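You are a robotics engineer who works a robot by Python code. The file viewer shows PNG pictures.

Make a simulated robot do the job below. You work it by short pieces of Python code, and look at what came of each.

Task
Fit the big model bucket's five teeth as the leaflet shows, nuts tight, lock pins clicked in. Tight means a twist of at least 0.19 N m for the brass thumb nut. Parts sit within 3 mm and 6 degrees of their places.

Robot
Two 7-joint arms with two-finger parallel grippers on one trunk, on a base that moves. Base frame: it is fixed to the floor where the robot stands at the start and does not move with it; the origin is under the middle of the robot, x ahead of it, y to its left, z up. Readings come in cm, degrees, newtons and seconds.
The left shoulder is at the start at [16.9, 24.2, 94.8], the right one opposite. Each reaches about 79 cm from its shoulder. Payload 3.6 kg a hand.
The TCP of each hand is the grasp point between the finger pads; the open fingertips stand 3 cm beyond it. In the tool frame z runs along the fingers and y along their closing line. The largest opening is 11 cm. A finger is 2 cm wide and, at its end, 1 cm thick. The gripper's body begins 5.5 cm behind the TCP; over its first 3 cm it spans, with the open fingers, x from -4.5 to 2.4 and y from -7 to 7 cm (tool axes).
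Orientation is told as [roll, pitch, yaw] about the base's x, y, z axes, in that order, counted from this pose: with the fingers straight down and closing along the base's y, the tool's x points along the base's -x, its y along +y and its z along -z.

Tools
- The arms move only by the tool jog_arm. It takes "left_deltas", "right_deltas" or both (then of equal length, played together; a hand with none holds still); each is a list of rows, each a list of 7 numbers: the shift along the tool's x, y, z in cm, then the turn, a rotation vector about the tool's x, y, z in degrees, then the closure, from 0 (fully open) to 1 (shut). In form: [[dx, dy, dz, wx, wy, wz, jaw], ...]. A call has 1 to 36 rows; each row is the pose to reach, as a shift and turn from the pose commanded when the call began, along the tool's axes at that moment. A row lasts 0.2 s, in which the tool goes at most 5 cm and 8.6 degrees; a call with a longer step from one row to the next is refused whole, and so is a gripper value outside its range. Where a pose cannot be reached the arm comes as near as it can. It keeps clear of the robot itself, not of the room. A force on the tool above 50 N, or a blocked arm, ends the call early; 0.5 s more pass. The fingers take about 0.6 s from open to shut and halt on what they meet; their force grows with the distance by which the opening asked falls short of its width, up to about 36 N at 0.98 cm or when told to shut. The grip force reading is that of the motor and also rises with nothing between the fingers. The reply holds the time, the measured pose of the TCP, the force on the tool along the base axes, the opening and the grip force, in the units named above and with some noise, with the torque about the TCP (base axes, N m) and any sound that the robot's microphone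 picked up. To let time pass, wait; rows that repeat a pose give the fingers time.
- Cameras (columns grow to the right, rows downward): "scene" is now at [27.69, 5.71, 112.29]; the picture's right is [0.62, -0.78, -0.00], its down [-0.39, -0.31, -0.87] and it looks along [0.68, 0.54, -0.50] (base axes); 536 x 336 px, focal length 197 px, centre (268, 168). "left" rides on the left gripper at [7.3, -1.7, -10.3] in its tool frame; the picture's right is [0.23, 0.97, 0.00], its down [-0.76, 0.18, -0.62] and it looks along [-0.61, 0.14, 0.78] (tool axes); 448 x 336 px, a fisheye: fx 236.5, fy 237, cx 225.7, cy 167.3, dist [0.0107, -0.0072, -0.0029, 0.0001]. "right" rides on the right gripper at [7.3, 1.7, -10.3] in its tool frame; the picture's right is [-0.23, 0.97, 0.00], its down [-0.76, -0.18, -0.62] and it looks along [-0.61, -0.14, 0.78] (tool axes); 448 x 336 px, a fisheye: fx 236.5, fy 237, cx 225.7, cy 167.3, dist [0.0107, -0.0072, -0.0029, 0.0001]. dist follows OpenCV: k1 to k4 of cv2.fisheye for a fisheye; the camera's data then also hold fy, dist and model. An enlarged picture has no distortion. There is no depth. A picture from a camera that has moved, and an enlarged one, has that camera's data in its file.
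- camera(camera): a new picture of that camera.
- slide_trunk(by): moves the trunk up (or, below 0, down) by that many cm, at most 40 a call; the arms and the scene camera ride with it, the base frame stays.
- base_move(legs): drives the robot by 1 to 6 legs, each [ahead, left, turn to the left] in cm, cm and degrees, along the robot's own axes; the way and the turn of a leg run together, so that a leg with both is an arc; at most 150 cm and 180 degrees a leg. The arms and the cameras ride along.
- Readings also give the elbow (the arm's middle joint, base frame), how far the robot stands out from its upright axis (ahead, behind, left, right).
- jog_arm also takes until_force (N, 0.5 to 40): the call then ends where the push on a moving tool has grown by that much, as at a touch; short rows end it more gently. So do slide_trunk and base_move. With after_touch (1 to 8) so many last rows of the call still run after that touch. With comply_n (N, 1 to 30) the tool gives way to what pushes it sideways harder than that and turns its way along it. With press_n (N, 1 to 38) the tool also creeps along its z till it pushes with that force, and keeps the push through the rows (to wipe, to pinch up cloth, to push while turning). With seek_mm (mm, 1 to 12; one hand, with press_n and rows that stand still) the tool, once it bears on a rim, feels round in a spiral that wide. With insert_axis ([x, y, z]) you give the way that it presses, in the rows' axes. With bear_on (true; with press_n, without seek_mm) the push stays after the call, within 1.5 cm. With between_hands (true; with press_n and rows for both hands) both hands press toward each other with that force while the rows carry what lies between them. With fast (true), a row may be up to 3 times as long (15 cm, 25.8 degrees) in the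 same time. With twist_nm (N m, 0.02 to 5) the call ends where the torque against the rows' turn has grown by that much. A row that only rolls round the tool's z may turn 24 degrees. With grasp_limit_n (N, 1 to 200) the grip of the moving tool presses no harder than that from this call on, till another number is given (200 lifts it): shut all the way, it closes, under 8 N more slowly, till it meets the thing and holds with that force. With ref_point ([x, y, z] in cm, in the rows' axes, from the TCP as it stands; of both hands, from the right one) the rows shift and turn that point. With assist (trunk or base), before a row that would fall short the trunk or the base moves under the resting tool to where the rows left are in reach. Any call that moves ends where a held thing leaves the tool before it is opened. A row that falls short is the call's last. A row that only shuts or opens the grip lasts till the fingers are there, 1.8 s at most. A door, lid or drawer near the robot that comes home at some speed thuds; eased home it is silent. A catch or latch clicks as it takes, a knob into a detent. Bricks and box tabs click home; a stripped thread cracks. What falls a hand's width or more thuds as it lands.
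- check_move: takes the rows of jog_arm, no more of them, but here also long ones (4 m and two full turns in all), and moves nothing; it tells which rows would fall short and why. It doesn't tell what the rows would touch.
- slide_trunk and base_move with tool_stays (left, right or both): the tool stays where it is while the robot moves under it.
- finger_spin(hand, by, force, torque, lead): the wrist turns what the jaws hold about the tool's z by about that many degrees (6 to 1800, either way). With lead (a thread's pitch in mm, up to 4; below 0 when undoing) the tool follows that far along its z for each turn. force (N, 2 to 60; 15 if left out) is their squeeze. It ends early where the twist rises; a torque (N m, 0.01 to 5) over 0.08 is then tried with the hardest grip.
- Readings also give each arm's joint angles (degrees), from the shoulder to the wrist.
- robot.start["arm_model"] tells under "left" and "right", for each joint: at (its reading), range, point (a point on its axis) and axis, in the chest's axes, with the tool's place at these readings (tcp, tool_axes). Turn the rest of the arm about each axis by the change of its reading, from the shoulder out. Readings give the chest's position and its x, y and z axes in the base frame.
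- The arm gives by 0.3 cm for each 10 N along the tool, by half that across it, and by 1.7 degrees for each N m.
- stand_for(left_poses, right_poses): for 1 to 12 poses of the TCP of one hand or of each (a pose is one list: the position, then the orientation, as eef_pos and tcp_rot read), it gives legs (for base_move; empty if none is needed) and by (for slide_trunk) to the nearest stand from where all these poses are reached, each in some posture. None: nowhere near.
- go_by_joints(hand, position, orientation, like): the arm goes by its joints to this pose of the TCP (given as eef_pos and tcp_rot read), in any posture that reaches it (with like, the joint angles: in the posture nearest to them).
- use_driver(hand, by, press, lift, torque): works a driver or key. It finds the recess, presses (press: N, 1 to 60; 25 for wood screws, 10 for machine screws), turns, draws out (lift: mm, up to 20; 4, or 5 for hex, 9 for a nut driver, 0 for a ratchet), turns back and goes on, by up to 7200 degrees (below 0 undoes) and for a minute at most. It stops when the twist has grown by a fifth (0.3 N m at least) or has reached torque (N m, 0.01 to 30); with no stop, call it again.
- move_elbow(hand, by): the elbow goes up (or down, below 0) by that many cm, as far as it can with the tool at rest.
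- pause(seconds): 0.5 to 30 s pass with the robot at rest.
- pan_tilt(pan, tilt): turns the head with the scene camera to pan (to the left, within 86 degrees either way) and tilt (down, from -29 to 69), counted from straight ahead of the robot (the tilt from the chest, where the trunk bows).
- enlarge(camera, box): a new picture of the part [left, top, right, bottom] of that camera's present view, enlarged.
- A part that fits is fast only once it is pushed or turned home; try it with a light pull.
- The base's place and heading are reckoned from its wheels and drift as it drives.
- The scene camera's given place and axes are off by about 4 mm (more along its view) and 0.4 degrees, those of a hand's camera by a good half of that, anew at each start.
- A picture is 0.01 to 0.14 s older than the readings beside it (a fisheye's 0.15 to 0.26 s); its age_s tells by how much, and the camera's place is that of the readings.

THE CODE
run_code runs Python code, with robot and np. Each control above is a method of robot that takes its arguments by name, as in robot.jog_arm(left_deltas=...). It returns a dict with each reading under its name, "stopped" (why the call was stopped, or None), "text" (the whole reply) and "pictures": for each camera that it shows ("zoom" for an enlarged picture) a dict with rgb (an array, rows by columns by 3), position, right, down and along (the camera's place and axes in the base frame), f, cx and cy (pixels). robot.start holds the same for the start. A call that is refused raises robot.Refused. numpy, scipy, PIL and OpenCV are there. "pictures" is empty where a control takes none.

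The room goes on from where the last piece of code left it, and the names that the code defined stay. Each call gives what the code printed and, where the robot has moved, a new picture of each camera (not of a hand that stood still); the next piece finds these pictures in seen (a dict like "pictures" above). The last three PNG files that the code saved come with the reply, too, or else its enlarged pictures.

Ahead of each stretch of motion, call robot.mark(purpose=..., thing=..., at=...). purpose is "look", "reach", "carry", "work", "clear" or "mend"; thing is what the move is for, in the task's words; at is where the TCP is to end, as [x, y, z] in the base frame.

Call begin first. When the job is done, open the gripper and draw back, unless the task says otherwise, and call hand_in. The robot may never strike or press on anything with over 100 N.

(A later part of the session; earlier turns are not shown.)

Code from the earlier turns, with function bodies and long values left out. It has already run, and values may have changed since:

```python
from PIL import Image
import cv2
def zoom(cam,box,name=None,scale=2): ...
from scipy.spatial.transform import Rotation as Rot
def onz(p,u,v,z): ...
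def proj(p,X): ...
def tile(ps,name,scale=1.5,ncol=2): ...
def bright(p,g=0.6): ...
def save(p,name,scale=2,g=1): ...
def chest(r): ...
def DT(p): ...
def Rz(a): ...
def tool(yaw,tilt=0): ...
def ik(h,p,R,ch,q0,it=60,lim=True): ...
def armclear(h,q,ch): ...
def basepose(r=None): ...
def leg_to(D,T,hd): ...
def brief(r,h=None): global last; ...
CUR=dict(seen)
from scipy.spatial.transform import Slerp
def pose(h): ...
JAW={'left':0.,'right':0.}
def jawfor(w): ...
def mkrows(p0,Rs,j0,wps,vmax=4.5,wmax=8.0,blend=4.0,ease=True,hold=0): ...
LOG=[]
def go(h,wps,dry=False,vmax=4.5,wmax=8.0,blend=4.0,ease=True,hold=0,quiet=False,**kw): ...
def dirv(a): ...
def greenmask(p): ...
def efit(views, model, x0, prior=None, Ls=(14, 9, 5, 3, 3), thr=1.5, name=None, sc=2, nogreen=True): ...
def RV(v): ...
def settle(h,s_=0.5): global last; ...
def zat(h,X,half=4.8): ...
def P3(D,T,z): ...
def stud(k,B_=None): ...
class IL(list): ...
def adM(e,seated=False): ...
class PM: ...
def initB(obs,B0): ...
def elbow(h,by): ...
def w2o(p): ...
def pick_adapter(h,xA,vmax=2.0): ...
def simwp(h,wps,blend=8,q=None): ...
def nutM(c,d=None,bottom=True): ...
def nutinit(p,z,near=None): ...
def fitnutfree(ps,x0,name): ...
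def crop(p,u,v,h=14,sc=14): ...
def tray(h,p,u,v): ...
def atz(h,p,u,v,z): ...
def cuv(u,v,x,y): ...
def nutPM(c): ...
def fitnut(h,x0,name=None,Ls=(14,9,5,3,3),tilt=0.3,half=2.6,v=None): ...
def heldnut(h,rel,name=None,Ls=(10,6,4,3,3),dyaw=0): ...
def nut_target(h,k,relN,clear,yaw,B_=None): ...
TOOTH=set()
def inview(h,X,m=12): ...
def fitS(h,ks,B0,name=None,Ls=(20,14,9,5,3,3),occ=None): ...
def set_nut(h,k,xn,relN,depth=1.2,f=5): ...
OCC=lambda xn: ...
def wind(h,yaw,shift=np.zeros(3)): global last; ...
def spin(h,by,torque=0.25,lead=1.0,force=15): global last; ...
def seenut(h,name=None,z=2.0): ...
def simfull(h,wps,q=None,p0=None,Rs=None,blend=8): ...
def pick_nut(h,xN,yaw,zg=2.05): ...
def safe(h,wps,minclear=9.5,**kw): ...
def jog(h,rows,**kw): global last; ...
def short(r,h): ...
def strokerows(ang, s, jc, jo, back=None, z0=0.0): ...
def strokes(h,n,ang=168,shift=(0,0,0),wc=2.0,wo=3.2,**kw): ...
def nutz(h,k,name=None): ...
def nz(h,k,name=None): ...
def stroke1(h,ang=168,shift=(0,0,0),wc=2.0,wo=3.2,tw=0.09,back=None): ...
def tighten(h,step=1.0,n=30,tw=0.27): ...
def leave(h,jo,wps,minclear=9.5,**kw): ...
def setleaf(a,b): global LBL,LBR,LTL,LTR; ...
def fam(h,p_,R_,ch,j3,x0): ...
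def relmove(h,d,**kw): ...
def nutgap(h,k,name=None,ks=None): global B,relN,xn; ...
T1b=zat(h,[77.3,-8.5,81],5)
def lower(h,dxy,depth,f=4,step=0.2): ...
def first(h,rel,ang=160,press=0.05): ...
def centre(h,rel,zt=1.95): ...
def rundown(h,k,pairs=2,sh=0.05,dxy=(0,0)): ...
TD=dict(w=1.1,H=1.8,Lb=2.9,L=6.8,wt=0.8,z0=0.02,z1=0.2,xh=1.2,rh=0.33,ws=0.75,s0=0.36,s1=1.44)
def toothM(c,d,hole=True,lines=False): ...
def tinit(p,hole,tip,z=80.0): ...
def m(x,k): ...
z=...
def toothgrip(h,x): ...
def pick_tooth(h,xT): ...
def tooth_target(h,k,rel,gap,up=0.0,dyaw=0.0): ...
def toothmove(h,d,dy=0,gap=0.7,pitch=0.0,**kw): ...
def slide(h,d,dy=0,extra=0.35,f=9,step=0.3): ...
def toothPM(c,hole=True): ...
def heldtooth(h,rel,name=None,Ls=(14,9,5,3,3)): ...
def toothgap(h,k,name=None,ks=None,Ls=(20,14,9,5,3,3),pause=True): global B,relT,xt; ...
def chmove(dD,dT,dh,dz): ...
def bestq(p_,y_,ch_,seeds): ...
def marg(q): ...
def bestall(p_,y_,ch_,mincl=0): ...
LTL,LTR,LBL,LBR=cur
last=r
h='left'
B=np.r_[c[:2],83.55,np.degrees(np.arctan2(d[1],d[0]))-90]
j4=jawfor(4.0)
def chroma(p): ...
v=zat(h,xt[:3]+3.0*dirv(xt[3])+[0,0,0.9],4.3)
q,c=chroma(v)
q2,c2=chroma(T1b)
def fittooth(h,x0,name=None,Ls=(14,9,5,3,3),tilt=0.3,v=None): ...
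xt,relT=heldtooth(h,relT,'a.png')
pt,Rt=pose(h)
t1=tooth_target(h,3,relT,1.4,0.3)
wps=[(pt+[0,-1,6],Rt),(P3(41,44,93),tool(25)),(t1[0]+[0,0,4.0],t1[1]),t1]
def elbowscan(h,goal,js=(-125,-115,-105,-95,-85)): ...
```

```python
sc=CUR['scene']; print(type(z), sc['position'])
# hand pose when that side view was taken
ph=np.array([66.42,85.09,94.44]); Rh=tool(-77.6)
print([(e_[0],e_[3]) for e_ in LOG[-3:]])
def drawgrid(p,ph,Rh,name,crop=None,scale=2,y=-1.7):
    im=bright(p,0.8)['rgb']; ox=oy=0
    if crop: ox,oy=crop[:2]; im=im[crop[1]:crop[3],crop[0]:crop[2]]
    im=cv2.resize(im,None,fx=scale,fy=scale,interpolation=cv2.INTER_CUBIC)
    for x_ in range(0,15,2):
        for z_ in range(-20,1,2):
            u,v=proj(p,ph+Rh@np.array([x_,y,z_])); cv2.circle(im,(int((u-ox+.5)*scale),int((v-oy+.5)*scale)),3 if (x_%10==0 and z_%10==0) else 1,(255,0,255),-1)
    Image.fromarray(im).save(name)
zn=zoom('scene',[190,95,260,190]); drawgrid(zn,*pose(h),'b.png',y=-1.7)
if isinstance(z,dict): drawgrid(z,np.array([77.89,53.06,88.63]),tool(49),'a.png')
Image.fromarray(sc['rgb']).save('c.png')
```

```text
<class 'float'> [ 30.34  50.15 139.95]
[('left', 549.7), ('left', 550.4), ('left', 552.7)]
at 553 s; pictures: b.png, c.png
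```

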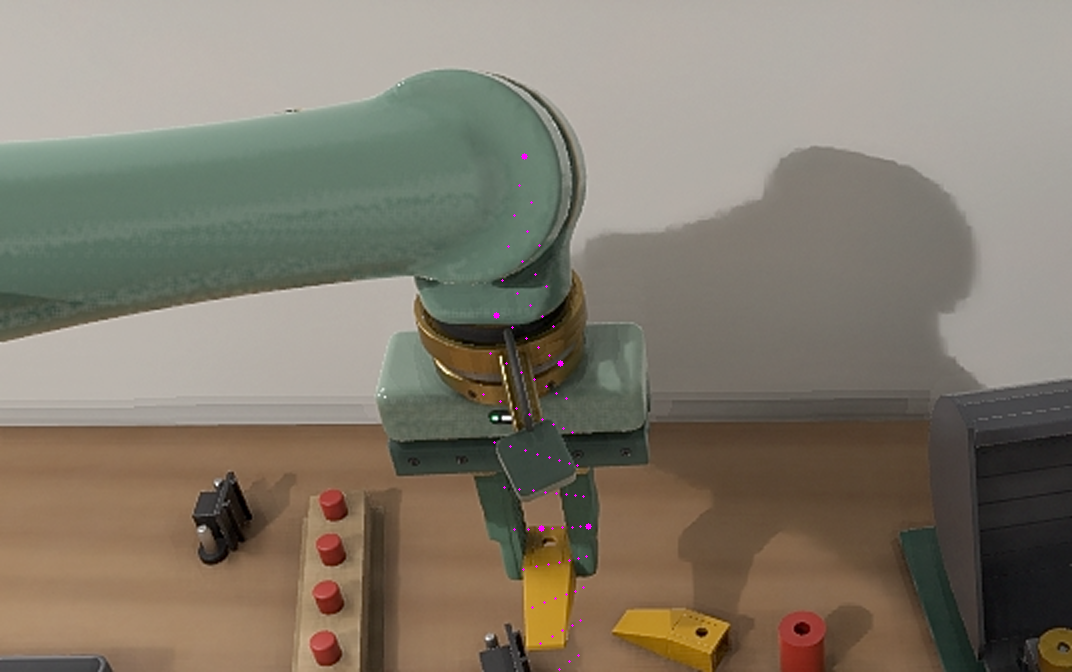

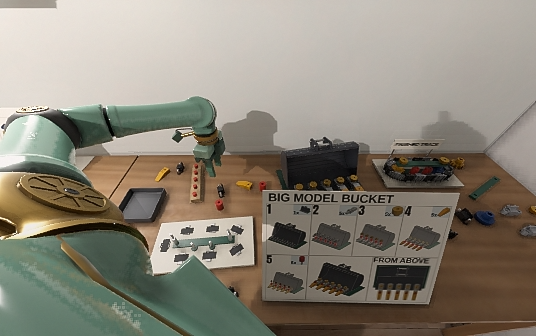

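```python
cp=np.array([7.3,-1.7,-10.3]); cr=np.array([0.23,0.97,0]); cd=np.array([-0.76,0.18,-0.62]); ca=np.array([-0.61,0.14,0.78])
def campts(a=1.6,b0=-1.5,b1=0.2): return np.array([cp+i*a*cr+j*a*cd+k*ca for i in (-1,1) for j in (-1,1) for k in (b0,b1)])
def ov(p,ph,Rh,crop,scale):
    im=cv2.resize(bright(p,0.8)['rgb'][crop[1]:crop[3],crop[0]:crop[2]],None,fx=scale,fy=scale,interpolation=cv2.INTER_CUBIC)
    for X in campts():
        u,v=proj(p,ph+Rh@X); cv2.circle(im,(int((u-crop[0]+.5)*scale),int((v-crop[1]+.5)*scale)),3,(255,0,255),-1)
    return im
tile([ov(sc,ph,Rh,(160,95,240,175),8),ov(zn,*pose(h),(200,150,330,280),5)],'a.png',scale=1); print(campts().max(0),campts().min(0))
```

```text
[ 9.799  0.168 -9.152] [  5.594  -3.75  -12.462]
at 553 s; pictures: a.png
```

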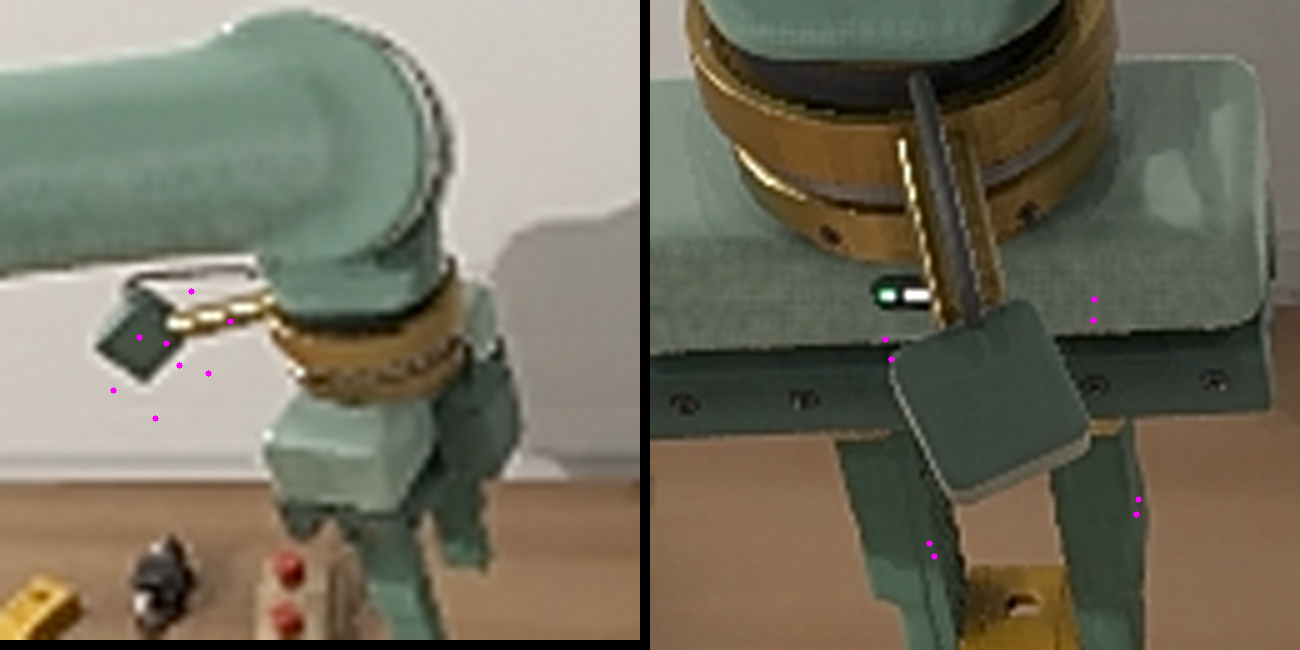

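```python
tile([ov(sc,ph,Rh,(160,95,240,175),8),ov(zn,*pose(h),(200,150,330,280),5)],'a.png',scale=1) if False else None
def campts(a=1.35,b0=-3.4,b1=-0.8): return np.array([cp+i*a*cr+j*a*cd+k*ca for i in (-1,1) for j in (-1,1) for k in (b0,b1)]+[[8.8,-2,-14.8]])
tile([ov(sc,ph,Rh,(160,95,240,175),8),ov(zn,*pose(h),(200,150,330,280),5)],'a.png',scale=1)
def sheetd(X):
    u=LTR-LTL; v=LBL-LTL; w=X-LTL; a=np.clip(w@u/(u@u),0,1); b=np.clip(w@v/(v@v),0,1); return np.linalg.norm(w-a*u-b*v)
def camclear(p,R): return min(sheetd(p+R@X) for X in campts())
def pathcam(h,wps,**kw):
    p0,Rs=pose(h); rows,ab=mkrows(p0,Rs,JAW[h],[(w[0],w[1],JAW[h]) for w in wps],**kw); print('  camera to leaflet',np.round([camclear(p,R) for p,R in ab],1))
for k in (2,3,4): print(k,[round(camclear(*tooth_target(h,k,relT,g,u)),1) for g,u in ((1.4,4.3),(0.2,2.6),(0.7,1.9),(0.7,0),(-2.56,0),(-2.56,3),(-2.56,5))])
t1=tooth_target(h,3,relT,0.2,2.6); wps=[(P3(33,27,90.5),t1[1]),t1]; pathcam(h,wps,blend=4)
```

```text
2 [np.float64(3.2), np.float64(5.0), np.float64(5.0), np.float64(5.9), np.float64(8.7), np.float64(7.2), np.float64(6.2)]
3 [np.float64(2.2), np.float64(4.0), np.float64(3.9), np.float64(4.9), np.float64(7.6), np.float64(6.1), np.float64(5.2)]
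4 [np.float64(1.1), np.float64(3.0), np.float64(2.9), np.float64(3.8), np.float64(6.6), np.float64(5.1), np.float64(4.1)]
  camera to leaflet [11.9  9.4  7.3  6.4  5.6  5.   4.6  4.1  4. ]
at 553 s; pictures: a.png
```

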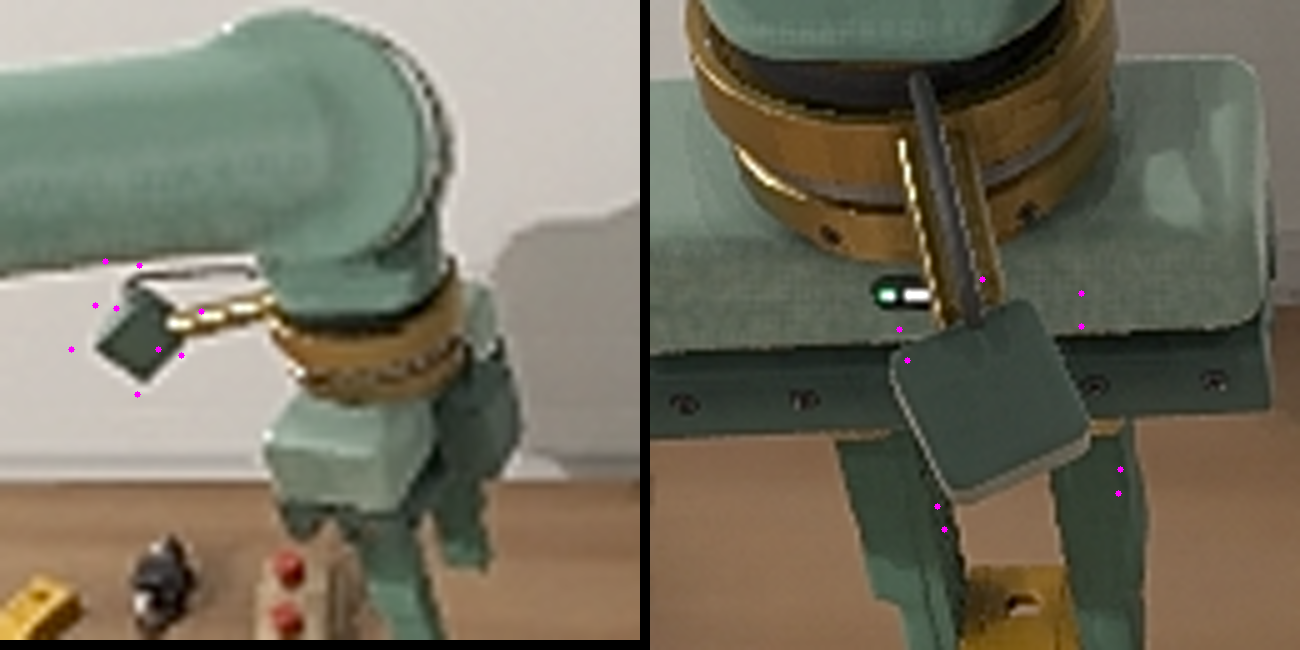

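```python
r=elbow(h,6.0)
r=safe(h,wps,blend=4,minclear=11)
d,dy=toothgap(h,3,'a.png',ks=[1,2,3,4],Ls=(40,30,20,14,9,5,3,3))
```

```text
t 554.2 stopped None
  left [67.94, 81.81, 92.22] [0.2, -0.2, 27.8] F [0.3, 0.5, 0.1] M [0.0, 0.0, 0.01] open 2.17 35.9 
   q [86.3, 76.5, -101.9, 100.7, 107.0, -82.7, 91.4] elbow [45.54, 96.78, 121.56] clear [24.5 24.2]
   exact [67.94  81.824 92.234] [ 0.311 -0.118 27.766]
  plan 9 rows, clear [11.9 11.8] q end [  85.   24. -102.   76.  109.  -85.  128.] every row is in reach
t 556.4 stopped None
  left [72.47, 48.87, 89.55] [-0.2, 0.2, 36.1] F [-0.3, 0.3, -0.4] M [0.04, -0.01, 0.05] open 2.17 35.6 
   q [84.6, 24.1, -101.2, 75.0, 108.9, -85.5, 127.9] elbow [59.11, 72.84, 117.68] clear [12.  11.8]
  >> left joints allow a turn about the tool's z of: [300.0, -60.0]
   exact [72.48  48.693 89.645] [-0.12   0.33  36.114] err [ 0.055 -0.296  0.224] [-0.29   0.197  0.438]
  fit [ 73.156  49.399  86.324 215.87   -0.152  -0.055] n 87 med 0.29 sd [0.011 0.012 0.024 0.168]
  tooth in hand [-0.949  0.164  3.303] dyaw -0.20 tip up 0.04 roll 0.16
  stations [1, 2, 3, 4] [80.968 48.781 83.49  35.526  0.065 -0.075] n 266 med 0.17 sd [0.026 0.021 0.03  0.127] offs [-0.05  0.03  0.07  0.01  0.02  0.29  0.03 -0.03  0.25  0.01 -0.02  0.23]
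  nose tip from mouth: ahead 0.02 left 0.14 up -2.83 turn -0.09
at 557 s; pictures: scene, left, a.png
```

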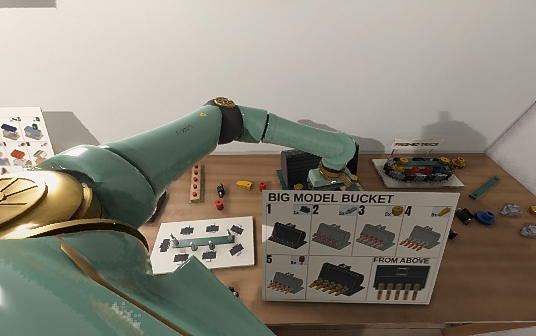

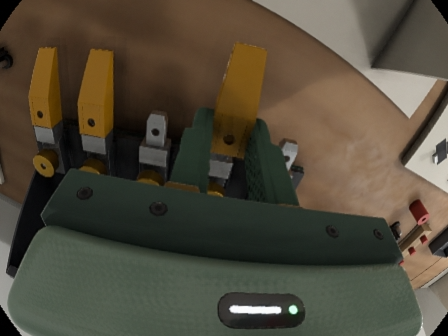

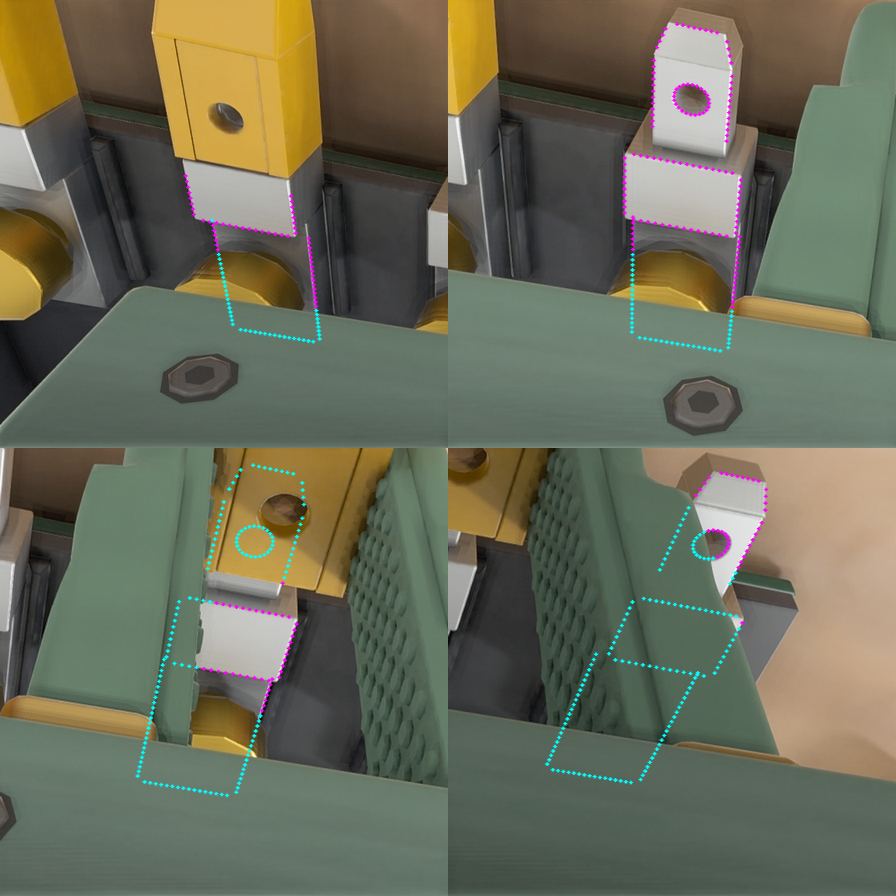

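```python
def toothdown(h,d,dy=0,gap=0.7):
    pt,Rt=pose(h); Rb=Rz(B[3]); dw=Rb@np.array([d[0]-gap,d[1],d[2]]); Rd=Rz(dy); mouth=pt+Rt@relT; g=mouth+dw-Rd@Rt@relT
    return go(h,[(g+[0,0,min(1.9,-d[2])],Rd@Rt),(g,Rd@Rt)],vmax=1.0,blend=0.5)
r=toothdown(h,d,dy)
d,dy=toothgap(h,3,'a.png',ks=[1,2,3,4])
```

```text
t 558.3 stopped None
  left [72.03, 48.97, 86.54] [-0.2, 0.2, 36.1] F [-0.2, -0.5, -0.9] M [0.02, 0.0, -0.02] open 2.17 36.0 
   q [81.4, 23.2, -101.6, 73.3, 105.5, -82.5, 126.8] elbow [58.82, 72.63, 115.83] clear [11.3 11.3]
  >> left joints allow a turn about the tool's z of: [300.0, -50.0]
   exact [71.931 48.807 86.702] [-0.125  0.193 36.108] err [ 0.074  0.358 -0.097] [ 0.096 -0.106  0.128]
  fit [ 72.595  49.471  83.409 215.831  -0.206  -0.162] n 88 med 0.33 sd [0.011 0.012 0.022 0.166]
  tooth in hand [-0.943  0.162  3.291] dyaw -0.25 tip up -0.01 roll 0.26
  stations [1, 2, 3, 4] [81.021 48.946 83.497 35.735  0.16  -0.018] n 157 med 0.16 sd [0.031 0.027 0.03  0.196] offs [ 0.    0.01 -0.07 -0.01  0.03  0.11  0.   -0.03  0.02  0.01 -0.02  0.16]
  nose tip from mouth: ahead 0.52 left -0.14 up 0.09 turn -0.07
at 559 s; pictures: scene, left, a.png
```

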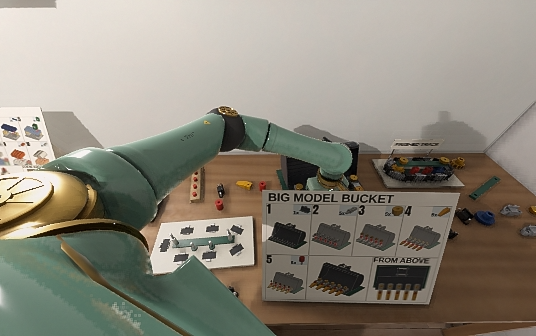

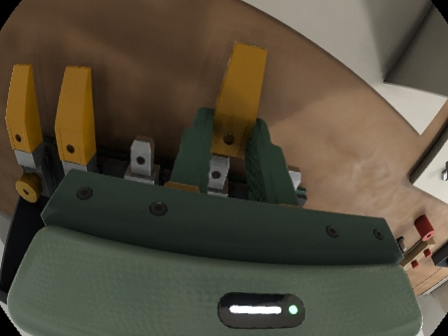

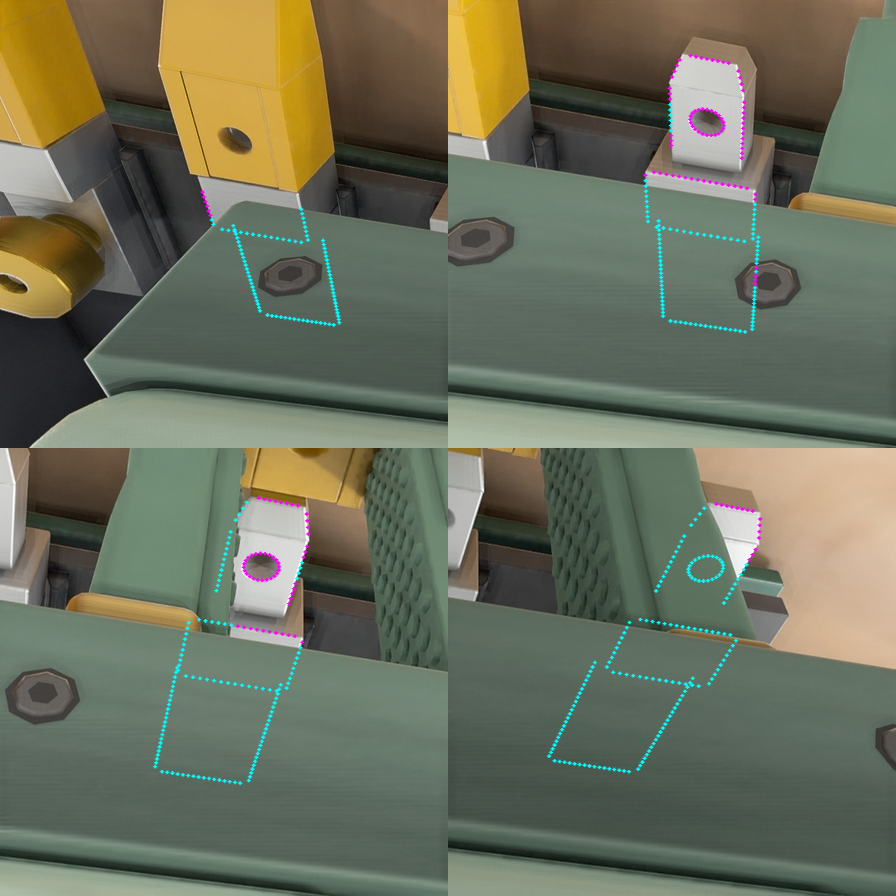

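```python
robot.mark(purpose='work',thing='yellow tooth',at=list(tooth_target(h,3,relT,-2.56)[0].round(1)))
r=slide(h,d*[1,0.8,0.8],dy*0.6)
settle(h); print(Rz(-B[3])@np.array(last[h+'_mean force']))
v=zat(h,stud(3)-4.0*dirv(B[3])+[0,0,1.8],2.6); save(v,'a.png',g=0.7,scale=1.5)
```

```text
t 561.6 stop None [74.46, 50.58, 86.78] [-0.2, 0.4, 35.7] F [-8.3, -2.3, 1.7] M [-0.01, 0.06, -0.02] open 2.17 36.1 clear [12.9 14.3]
  moved [ 2.924 -0.096  0.23 ] of 3.0827649275373474 F(bucket axes) [-8.081  2.981  1.7  ]
[-8.133  1.367  1.93 ]
at 562 s; pictures: scene, left, a.png
```

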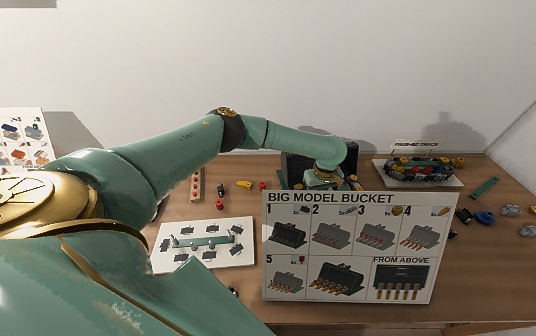

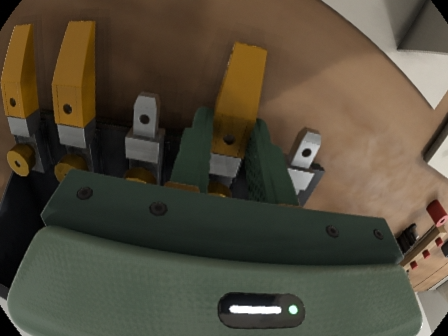

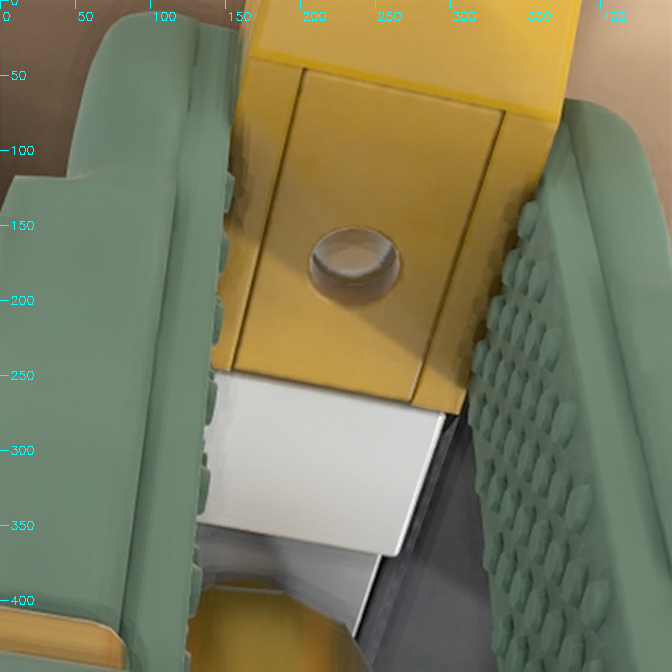

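```python
TOOTH.add(3); pt,Rt=pose(h)
xT=np.array([25.6,97.3,80.0,151.4]); gp,Rg=toothgrip(h,xT); hv=gp+[0,0,3.8]; print(DT(gp))
wps=[(pt+[0,0,4.2],Rt,j4),(P3(36,40,92.5),tool(25),j4),(P3(30,68,92.5),tool(-5),j4),(hv+[0,0,3],Rg,j4),(hv,Rg,j4)]
pathcam(h,wps,blend=5); go(h,wps+[(gp,Rg,j4)],dry=True,blend=5)
```

```text
[ 7.215 78.551]
  camera to leaflet [ 6.2  5.4  5.5  5.7  5.8  6.1  7.2 10.1 14.3 19.1 24.1 29.  33.5 36.9 39.3 41.8 44.6 47.5 49.8 49.6]
  plan: rows 21 min clear [13.8 14.3] min margin 0 q end [  82.  143. -143.  120.   70.  -38.  -17.]
   every row is in reach
at 562 s; pictures: scene
```

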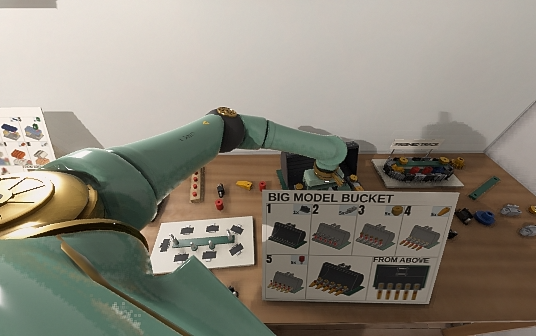

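```python
robot.mark(purpose='reach',thing='yellow tooth',at=list(gp.round(1)))
r=leave(h,jawfor(3.5),wps,blend=5,minclear=11)
settle(h); xT=fittooth(h,xT,'a.png',Ls=(50,40,30,20,12,8,5,3,3))
```

```text
plan 21 rows, clear [14.  14.3] q end [  75.  146. -136.  125.   76.  -38.  -20.] every row is in reach
t 567.9 stopped None
  left [24.98, 98.14, 87.13] [0.2, -0.4, -28.5] F [0.5, -0.3, -1.2] M [-0.02, -0.01, -0.02] open 3.97 0.0 
   q [65.2, 137.4, -137.2, 124.3, 67.8, -25.2, -12.5] elbow [15.34, 97.15, 133.2] clear [32.1 44.8]
  >> left joints allow a turn about the tool's z of: [310.0, -190.0]
   exact [24.933 97.88  87.046] [  0.268  -0.222 -28.535] err [ 0.337  0.226 -0.084] [ 0.129 -0.323  0.066]
  fit [ 24.745  97.704  79.672 155.407  -0.051   0.008] n 67 med 1.04 sd [0.014 0.015 0.039 0.202]
at 568 s; pictures: scene, left, a.png
```

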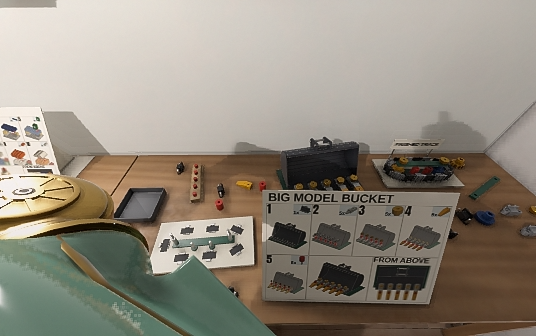

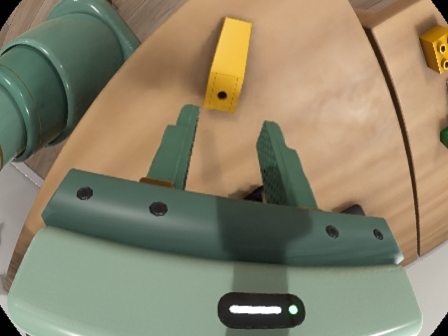

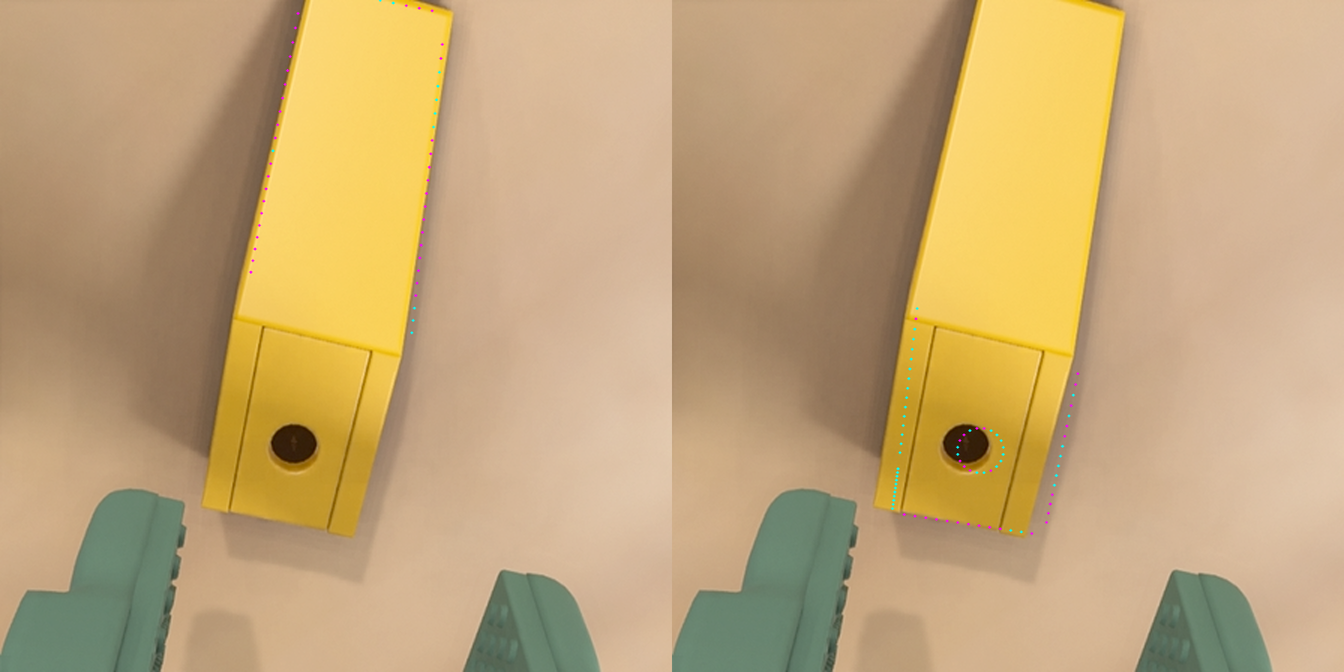

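```python
xT=tinit(CUR[h],(222.5,95),(238.5,20)); xT=fittooth(h,xT,'a.png',Ls=(14,9,5,3,3))
gp,Rg=toothgrip(h,xT); go(h,[(gp,Rg)],dry=True,vmax=2.0)
```

```text
hole-tip 5.193410904854812
  fit [ 24.535  97.476  79.877 151.854  -0.043   0.023] n 70 med 0.27 sd [0.044 0.016 0.097 0.153]
  plan: rows 4 min clear [32.1 44.8] min margin 1 q end [  75.  137. -146.  120.   62.  -27.  -10.]
   every row is in reach
at 568 s; pictures: scene, a.png
```

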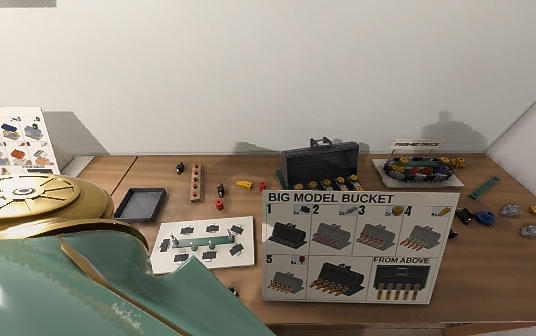

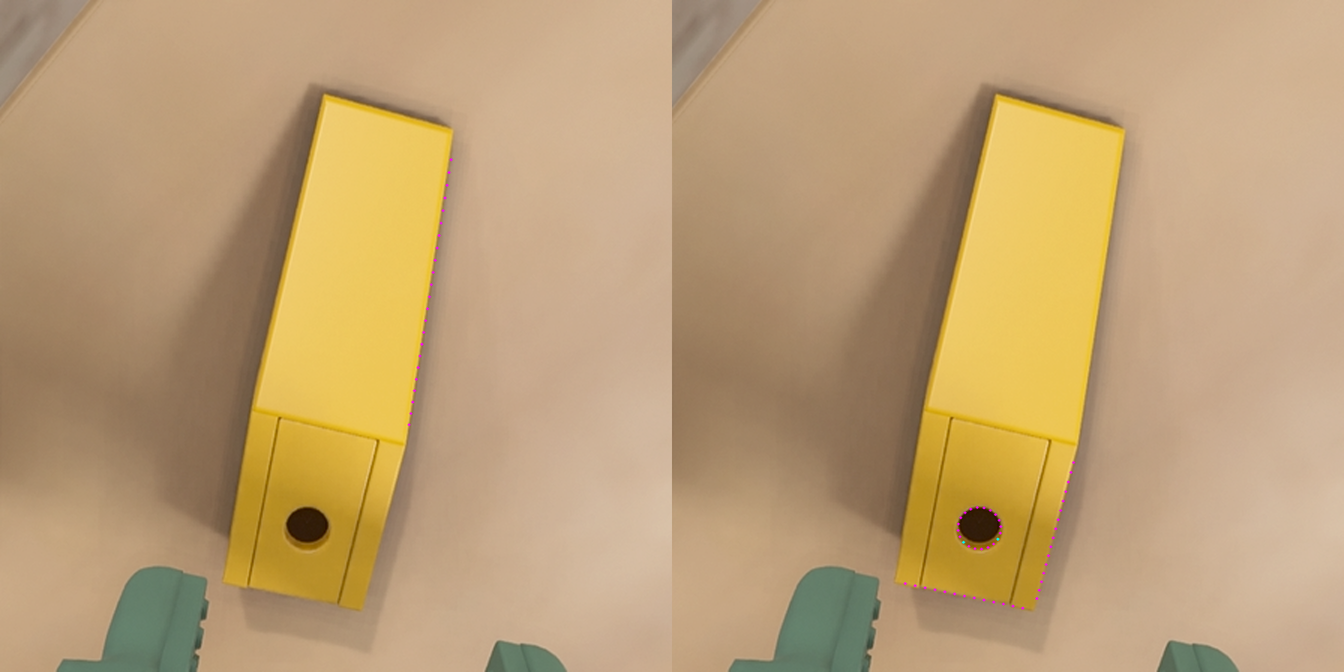

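```python
xT[2]=79.97; xT[:2]+=0.03*dirv(xT[3])[:2]
xt,relT=pick_tooth(h,xT)
pt,Rt=pose(h); t1=tooth_target(h,4,relT,0.2,2.5)
wps=[(pt+[2,0,7],Rt),(P3(32,70,93),tool(0)),(P3(39,46,92.5),tool(28))]
go(h,wps,dry=True,blend=5)
```

```text
t 569.6 stopped None
  left [23.55, 97.9, 83.37] [0.2, -0.3, -28.5] F [0.4, -0.6, -0.2] M [-0.02, 0.0, -0.01] open 3.97 0.0 
   q [72.7, 135.1, -146.2, 119.4, 59.0, -23.4, -7.5] elbow [14.65, 97.37, 129.97] clear [32.  45.3]
  >> left joints allow a turn about the tool's z of: [310.0, -190.0]
   exact [23.48  97.704 83.524] [  0.239  -0.133 -28.442] err [-0.022 -0.131  0.224] [ 0.148 -0.23  -0.296]
  fit [ 24.518  97.475  80.093 152.283   0.137   0.046] n 130 med 0.33 sd [0.007 0.007 0.018 0.09 ]
  before grip [-1.264  0.109  3.434] dyaw 0.7254657189747036
t 570.3 stopped None
  left [23.57, 97.91, 83.32] [-0.2, 0.1, -28.5] F [0.6, -0.9, -0.6] M [-0.01, -0.01, 0.0] open 2.17 36.2 
   q [72.4, 134.4, -146.1, 119.2, 59.5, -23.4, -7.4] elbow [15.03, 97.96, 130.03] clear [32.  45.3]
  >> left joints allow a turn about the tool's z of: [310.0, -190.0]
   exact [23.579 97.936 83.374] [ -0.156   0.093 -28.484]
  fit [ 24.534  97.61   80.    151.904  -0.246   0.199] n 87 med 0.41 sd [0.01  0.014 0.022 0.169]
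  tooth in hand [-1.     0.178  3.372] dyaw 0.39 tip up 0.06 roll 0.31
  plan: rows 14 min clear [23.7 23.2] min margin 7 q end [ 46.  75. -54. 103. 105. -96.  97.]
   every row is in reach
at 570 s; pictures: scene, left, b.png, c.png
```

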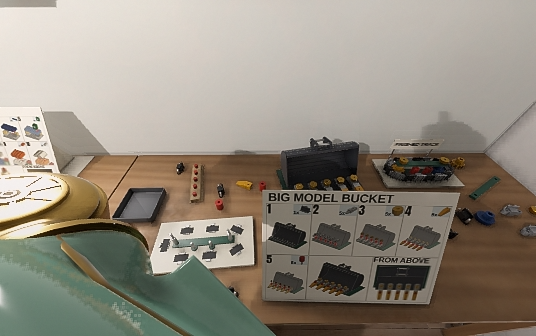

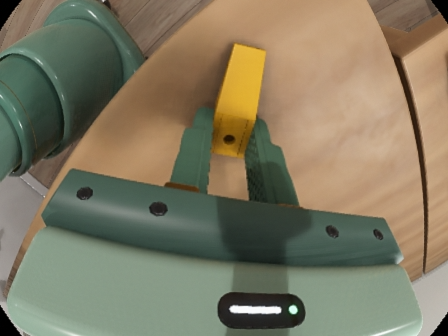

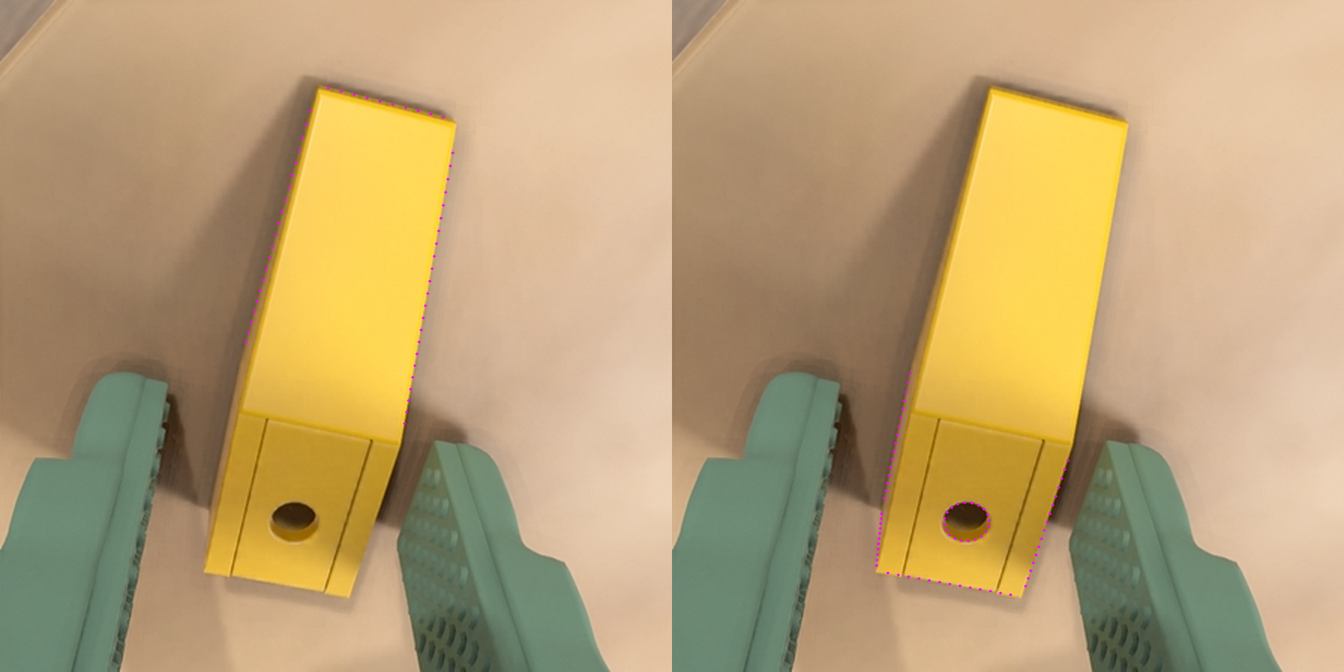

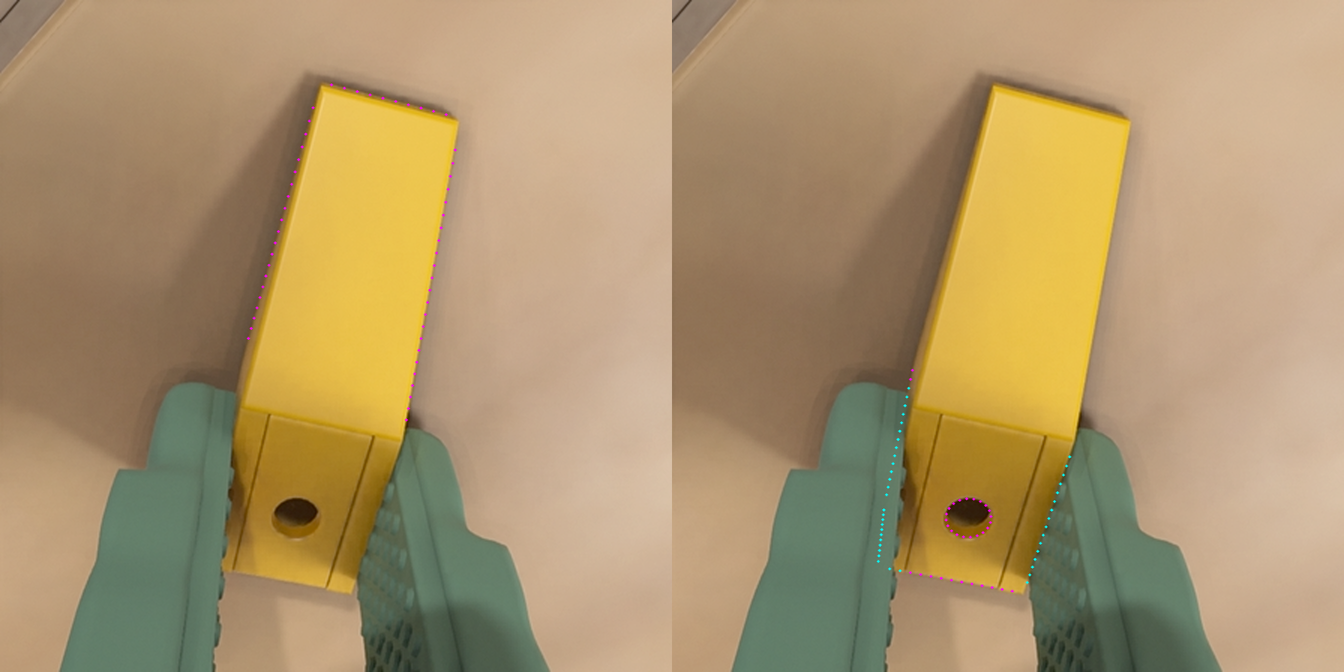

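```python
robot.mark(purpose='carry',thing='yellow tooth',at=list(tooth_target(h,4,relT,-2.56)[0].round(1)))
wps=[(pt+[2,0,7],Rt),(P3(32,70,93),tool(0)),(P3(39,53,92.5),tool(28))]
r=safe(h,wps,blend=5)
r=elbow(h,5.5)
leg=leg_to(-20.3,27.7,-39.5); print(leg)
r=robot.base_move(legs=[leg]); brief(r); assert r['stopped'] is None; print(r['robot x, y, heading'],DT(basepose()))
CUR['scene']=robot.camera(camera='scene')['pictures']['scene']; pose('left')
za=zoom('scene',[205,130,420,265]); save(za,'a.png',scale=2)
zb=zoom('scene',[245,150,340,210]); save(zb,'b.png',scale=2,g=0.8)
```

```text
plan 13 rows, clear [27.9 27.5] q end [ 41.  87. -56. 104. 106. -84.  84.] every row is in reach
t 573.5 stopped None
  left [64.1, 87.47, 92.5] [0.1, 0.0, 28.2] F [0.4, 1.0, -1.4] M [-0.01, 0.03, -0.03] open 2.17 35.9 
   q [38.4, 87.1, -53.7, 104.8, 105.8, -83.5, 84.7] elbow [39.92, 99.75, 121.44] clear [27.8 27.4]
  >> left joints allow a turn about the tool's z of: [250.0, -80.0]
   exact [63.89  87.456 92.464] [ 0.154 -0.152 28.211] err [-0.242 -0.197 -0.036] [ 0.207 -0.062  0.212]
t 576.1 stopped None
  left [64.15, 87.53, 92.44] [0.1, 0.0, 28.1] F [-0.7, 0.0, -0.2] M [0.01, -0.02, -0.02] open 2.17 36.4 
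   q [83.3, 87.4, -100.4, 104.6, 106.1, -80.4, 83.8] elbow [40.14, 99.25, 123.01] clear [27.8 27.4]
  >> left hand out of reach, approached as far as the arm can: row 1
   exact [63.983 87.399 92.473] [ 0.069 -0.004 28.101]
[5.62, -7.09, -0.3]
t 577.6 stopped None
  left [67.98, 79.03, 92.47] [0.3, -0.2, 27.9] F [0.1, -0.4, -0.4] M [-0.02, 0.0, -0.02] open 2.17 36.4 
   q [83.2, 87.4, -100.3, 104.5, 106.1, -80.5, 83.8] elbow [44.17, 91.32, 122.61] clear [22.3 21.8]
  right [20.65, -20.09, 93.76] [0.0, 0.1, -22.4] F [-0.3, 0.2, -0.1] M [0.02, 0.01, 0.0] open 4.19 0.0 
   q [31.8, 121.3, -83.6, 115.0, 112.8, -37.6, 6.0] elbow [7.51, -10.49, 136.5] clear [52.3 53.7]
[20.81, 39.87, -14.6] [-20.282  27.588]
at 578 s; pictures: scene, right, left, a.png, b.png
```

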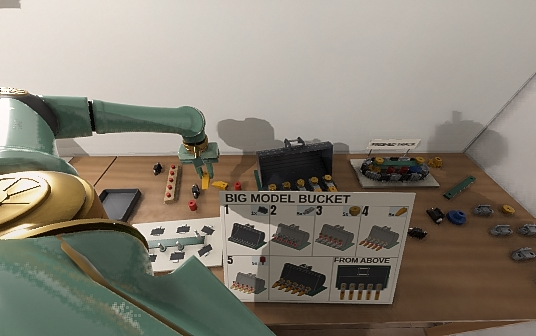

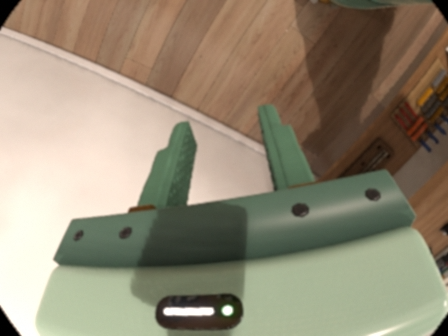

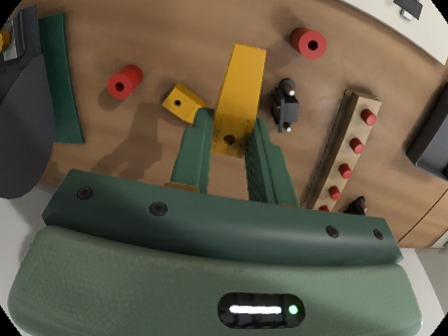

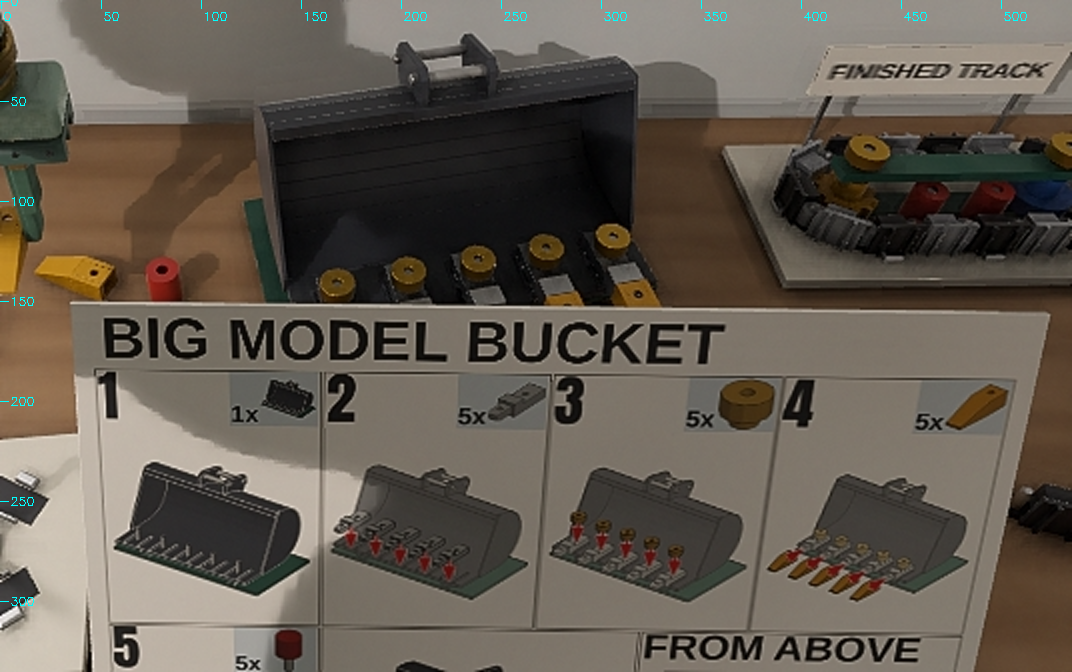

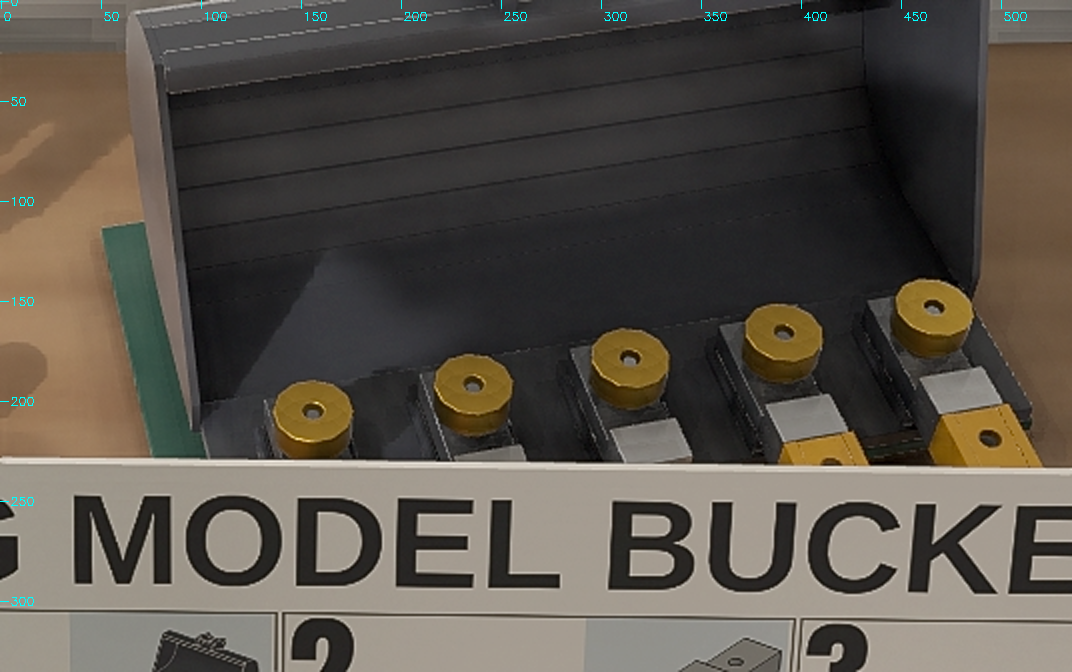

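```python
setleaf(onz(za,35.5,151,106.8),onz(za,524.5,156,106.8))
tips=[onz(zb,*uv,83.6+3.0) for uv in ((467,152.5),(392,165.5),(315,178.5),(236.5,191.5),(156.5,204.5))]
c=np.mean(tips,0); d=tips[4]-tips[0]; B=np.r_[c[:2]-[0.45,0.55],83.5,np.degrees(np.arctan2(d[1],d[0]))-90]; print(B,np.linalg.norm(d)/4)
sh=np.array([-0.3,-0.35,0]); LEAF_raw=[x.copy() for x in (LTL,LTR,LBL,LBR)]
t1=tooth_target(h,4,relT,0.2,2.5); wps=[(P3(33,30,90.5),t1[1]),t1]; pathcam(h,wps,blend=4)
r=safe(h,wps,blend=4,minclear=10.2)
d,dy=toothgap(h,4,'a.png',ks=[1,2,3,4],Ls=(40,30,20,14,9,5,3,3))
```

```text
leaflet [ 54.064  61.982 106.8  ] [ 70.094  23.57  106.8  ] width 41.61044773560689 turned 0.13758720541862232
[80.869 49.057 83.5   35.584] 5.202003909792299
  camera to leaflet [9.7 7.3 6.1 5.2 4.2 3.2 2.8]
  plan 7 rows, clear [10.5 10.4] q end [  83.   51. -102.  106.   99.  -84.  133.] every row is in reach
t 579.4 stopped None
  left [68.87, 53.23, 89.37] [-0.4, 0.0, 35.6] F [-1.2, -0.2, -0.4] M [0.03, -0.04, 0.03] open 2.17 35.6 
   q [82.4, 50.7, -102.1, 106.1, 98.9, -84.0, 133.3] elbow [58.71, 78.48, 118.57] clear [10.6 10.5]
  >> left joints allow a turn about the tool's z of: [300.0, -40.0]
   exact [69.052 53.247 89.369] [-0.211 -0.121 35.637] err [ 0.042  0.007 -0.002] [-0.101 -0.222  0.053]
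  fit [ 69.801  53.981  85.933 215.813  -0.044  -0.101] n 83 med 0.19 sd [0.01  0.011 0.025 0.162]
  tooth in hand [-1.028  0.184  3.432] dyaw 0.25 tip up -0.06 roll 0.09
  stations [1, 2, 3, 4] [81.037 49.065 83.456 35.476  0.178 -0.051] n 276 med 0.15 sd [0.033 0.018 0.029 0.133] offs [-0.04  0.04  0.04  0.01  0.03  0.24  0.02 -0.04  0.09  0.01 -0.03  0.37]
  nose tip from mouth: ahead 0.30 left -0.11 up -2.48 turn 0.03
at 580 s; pictures: scene, left, a.png
```

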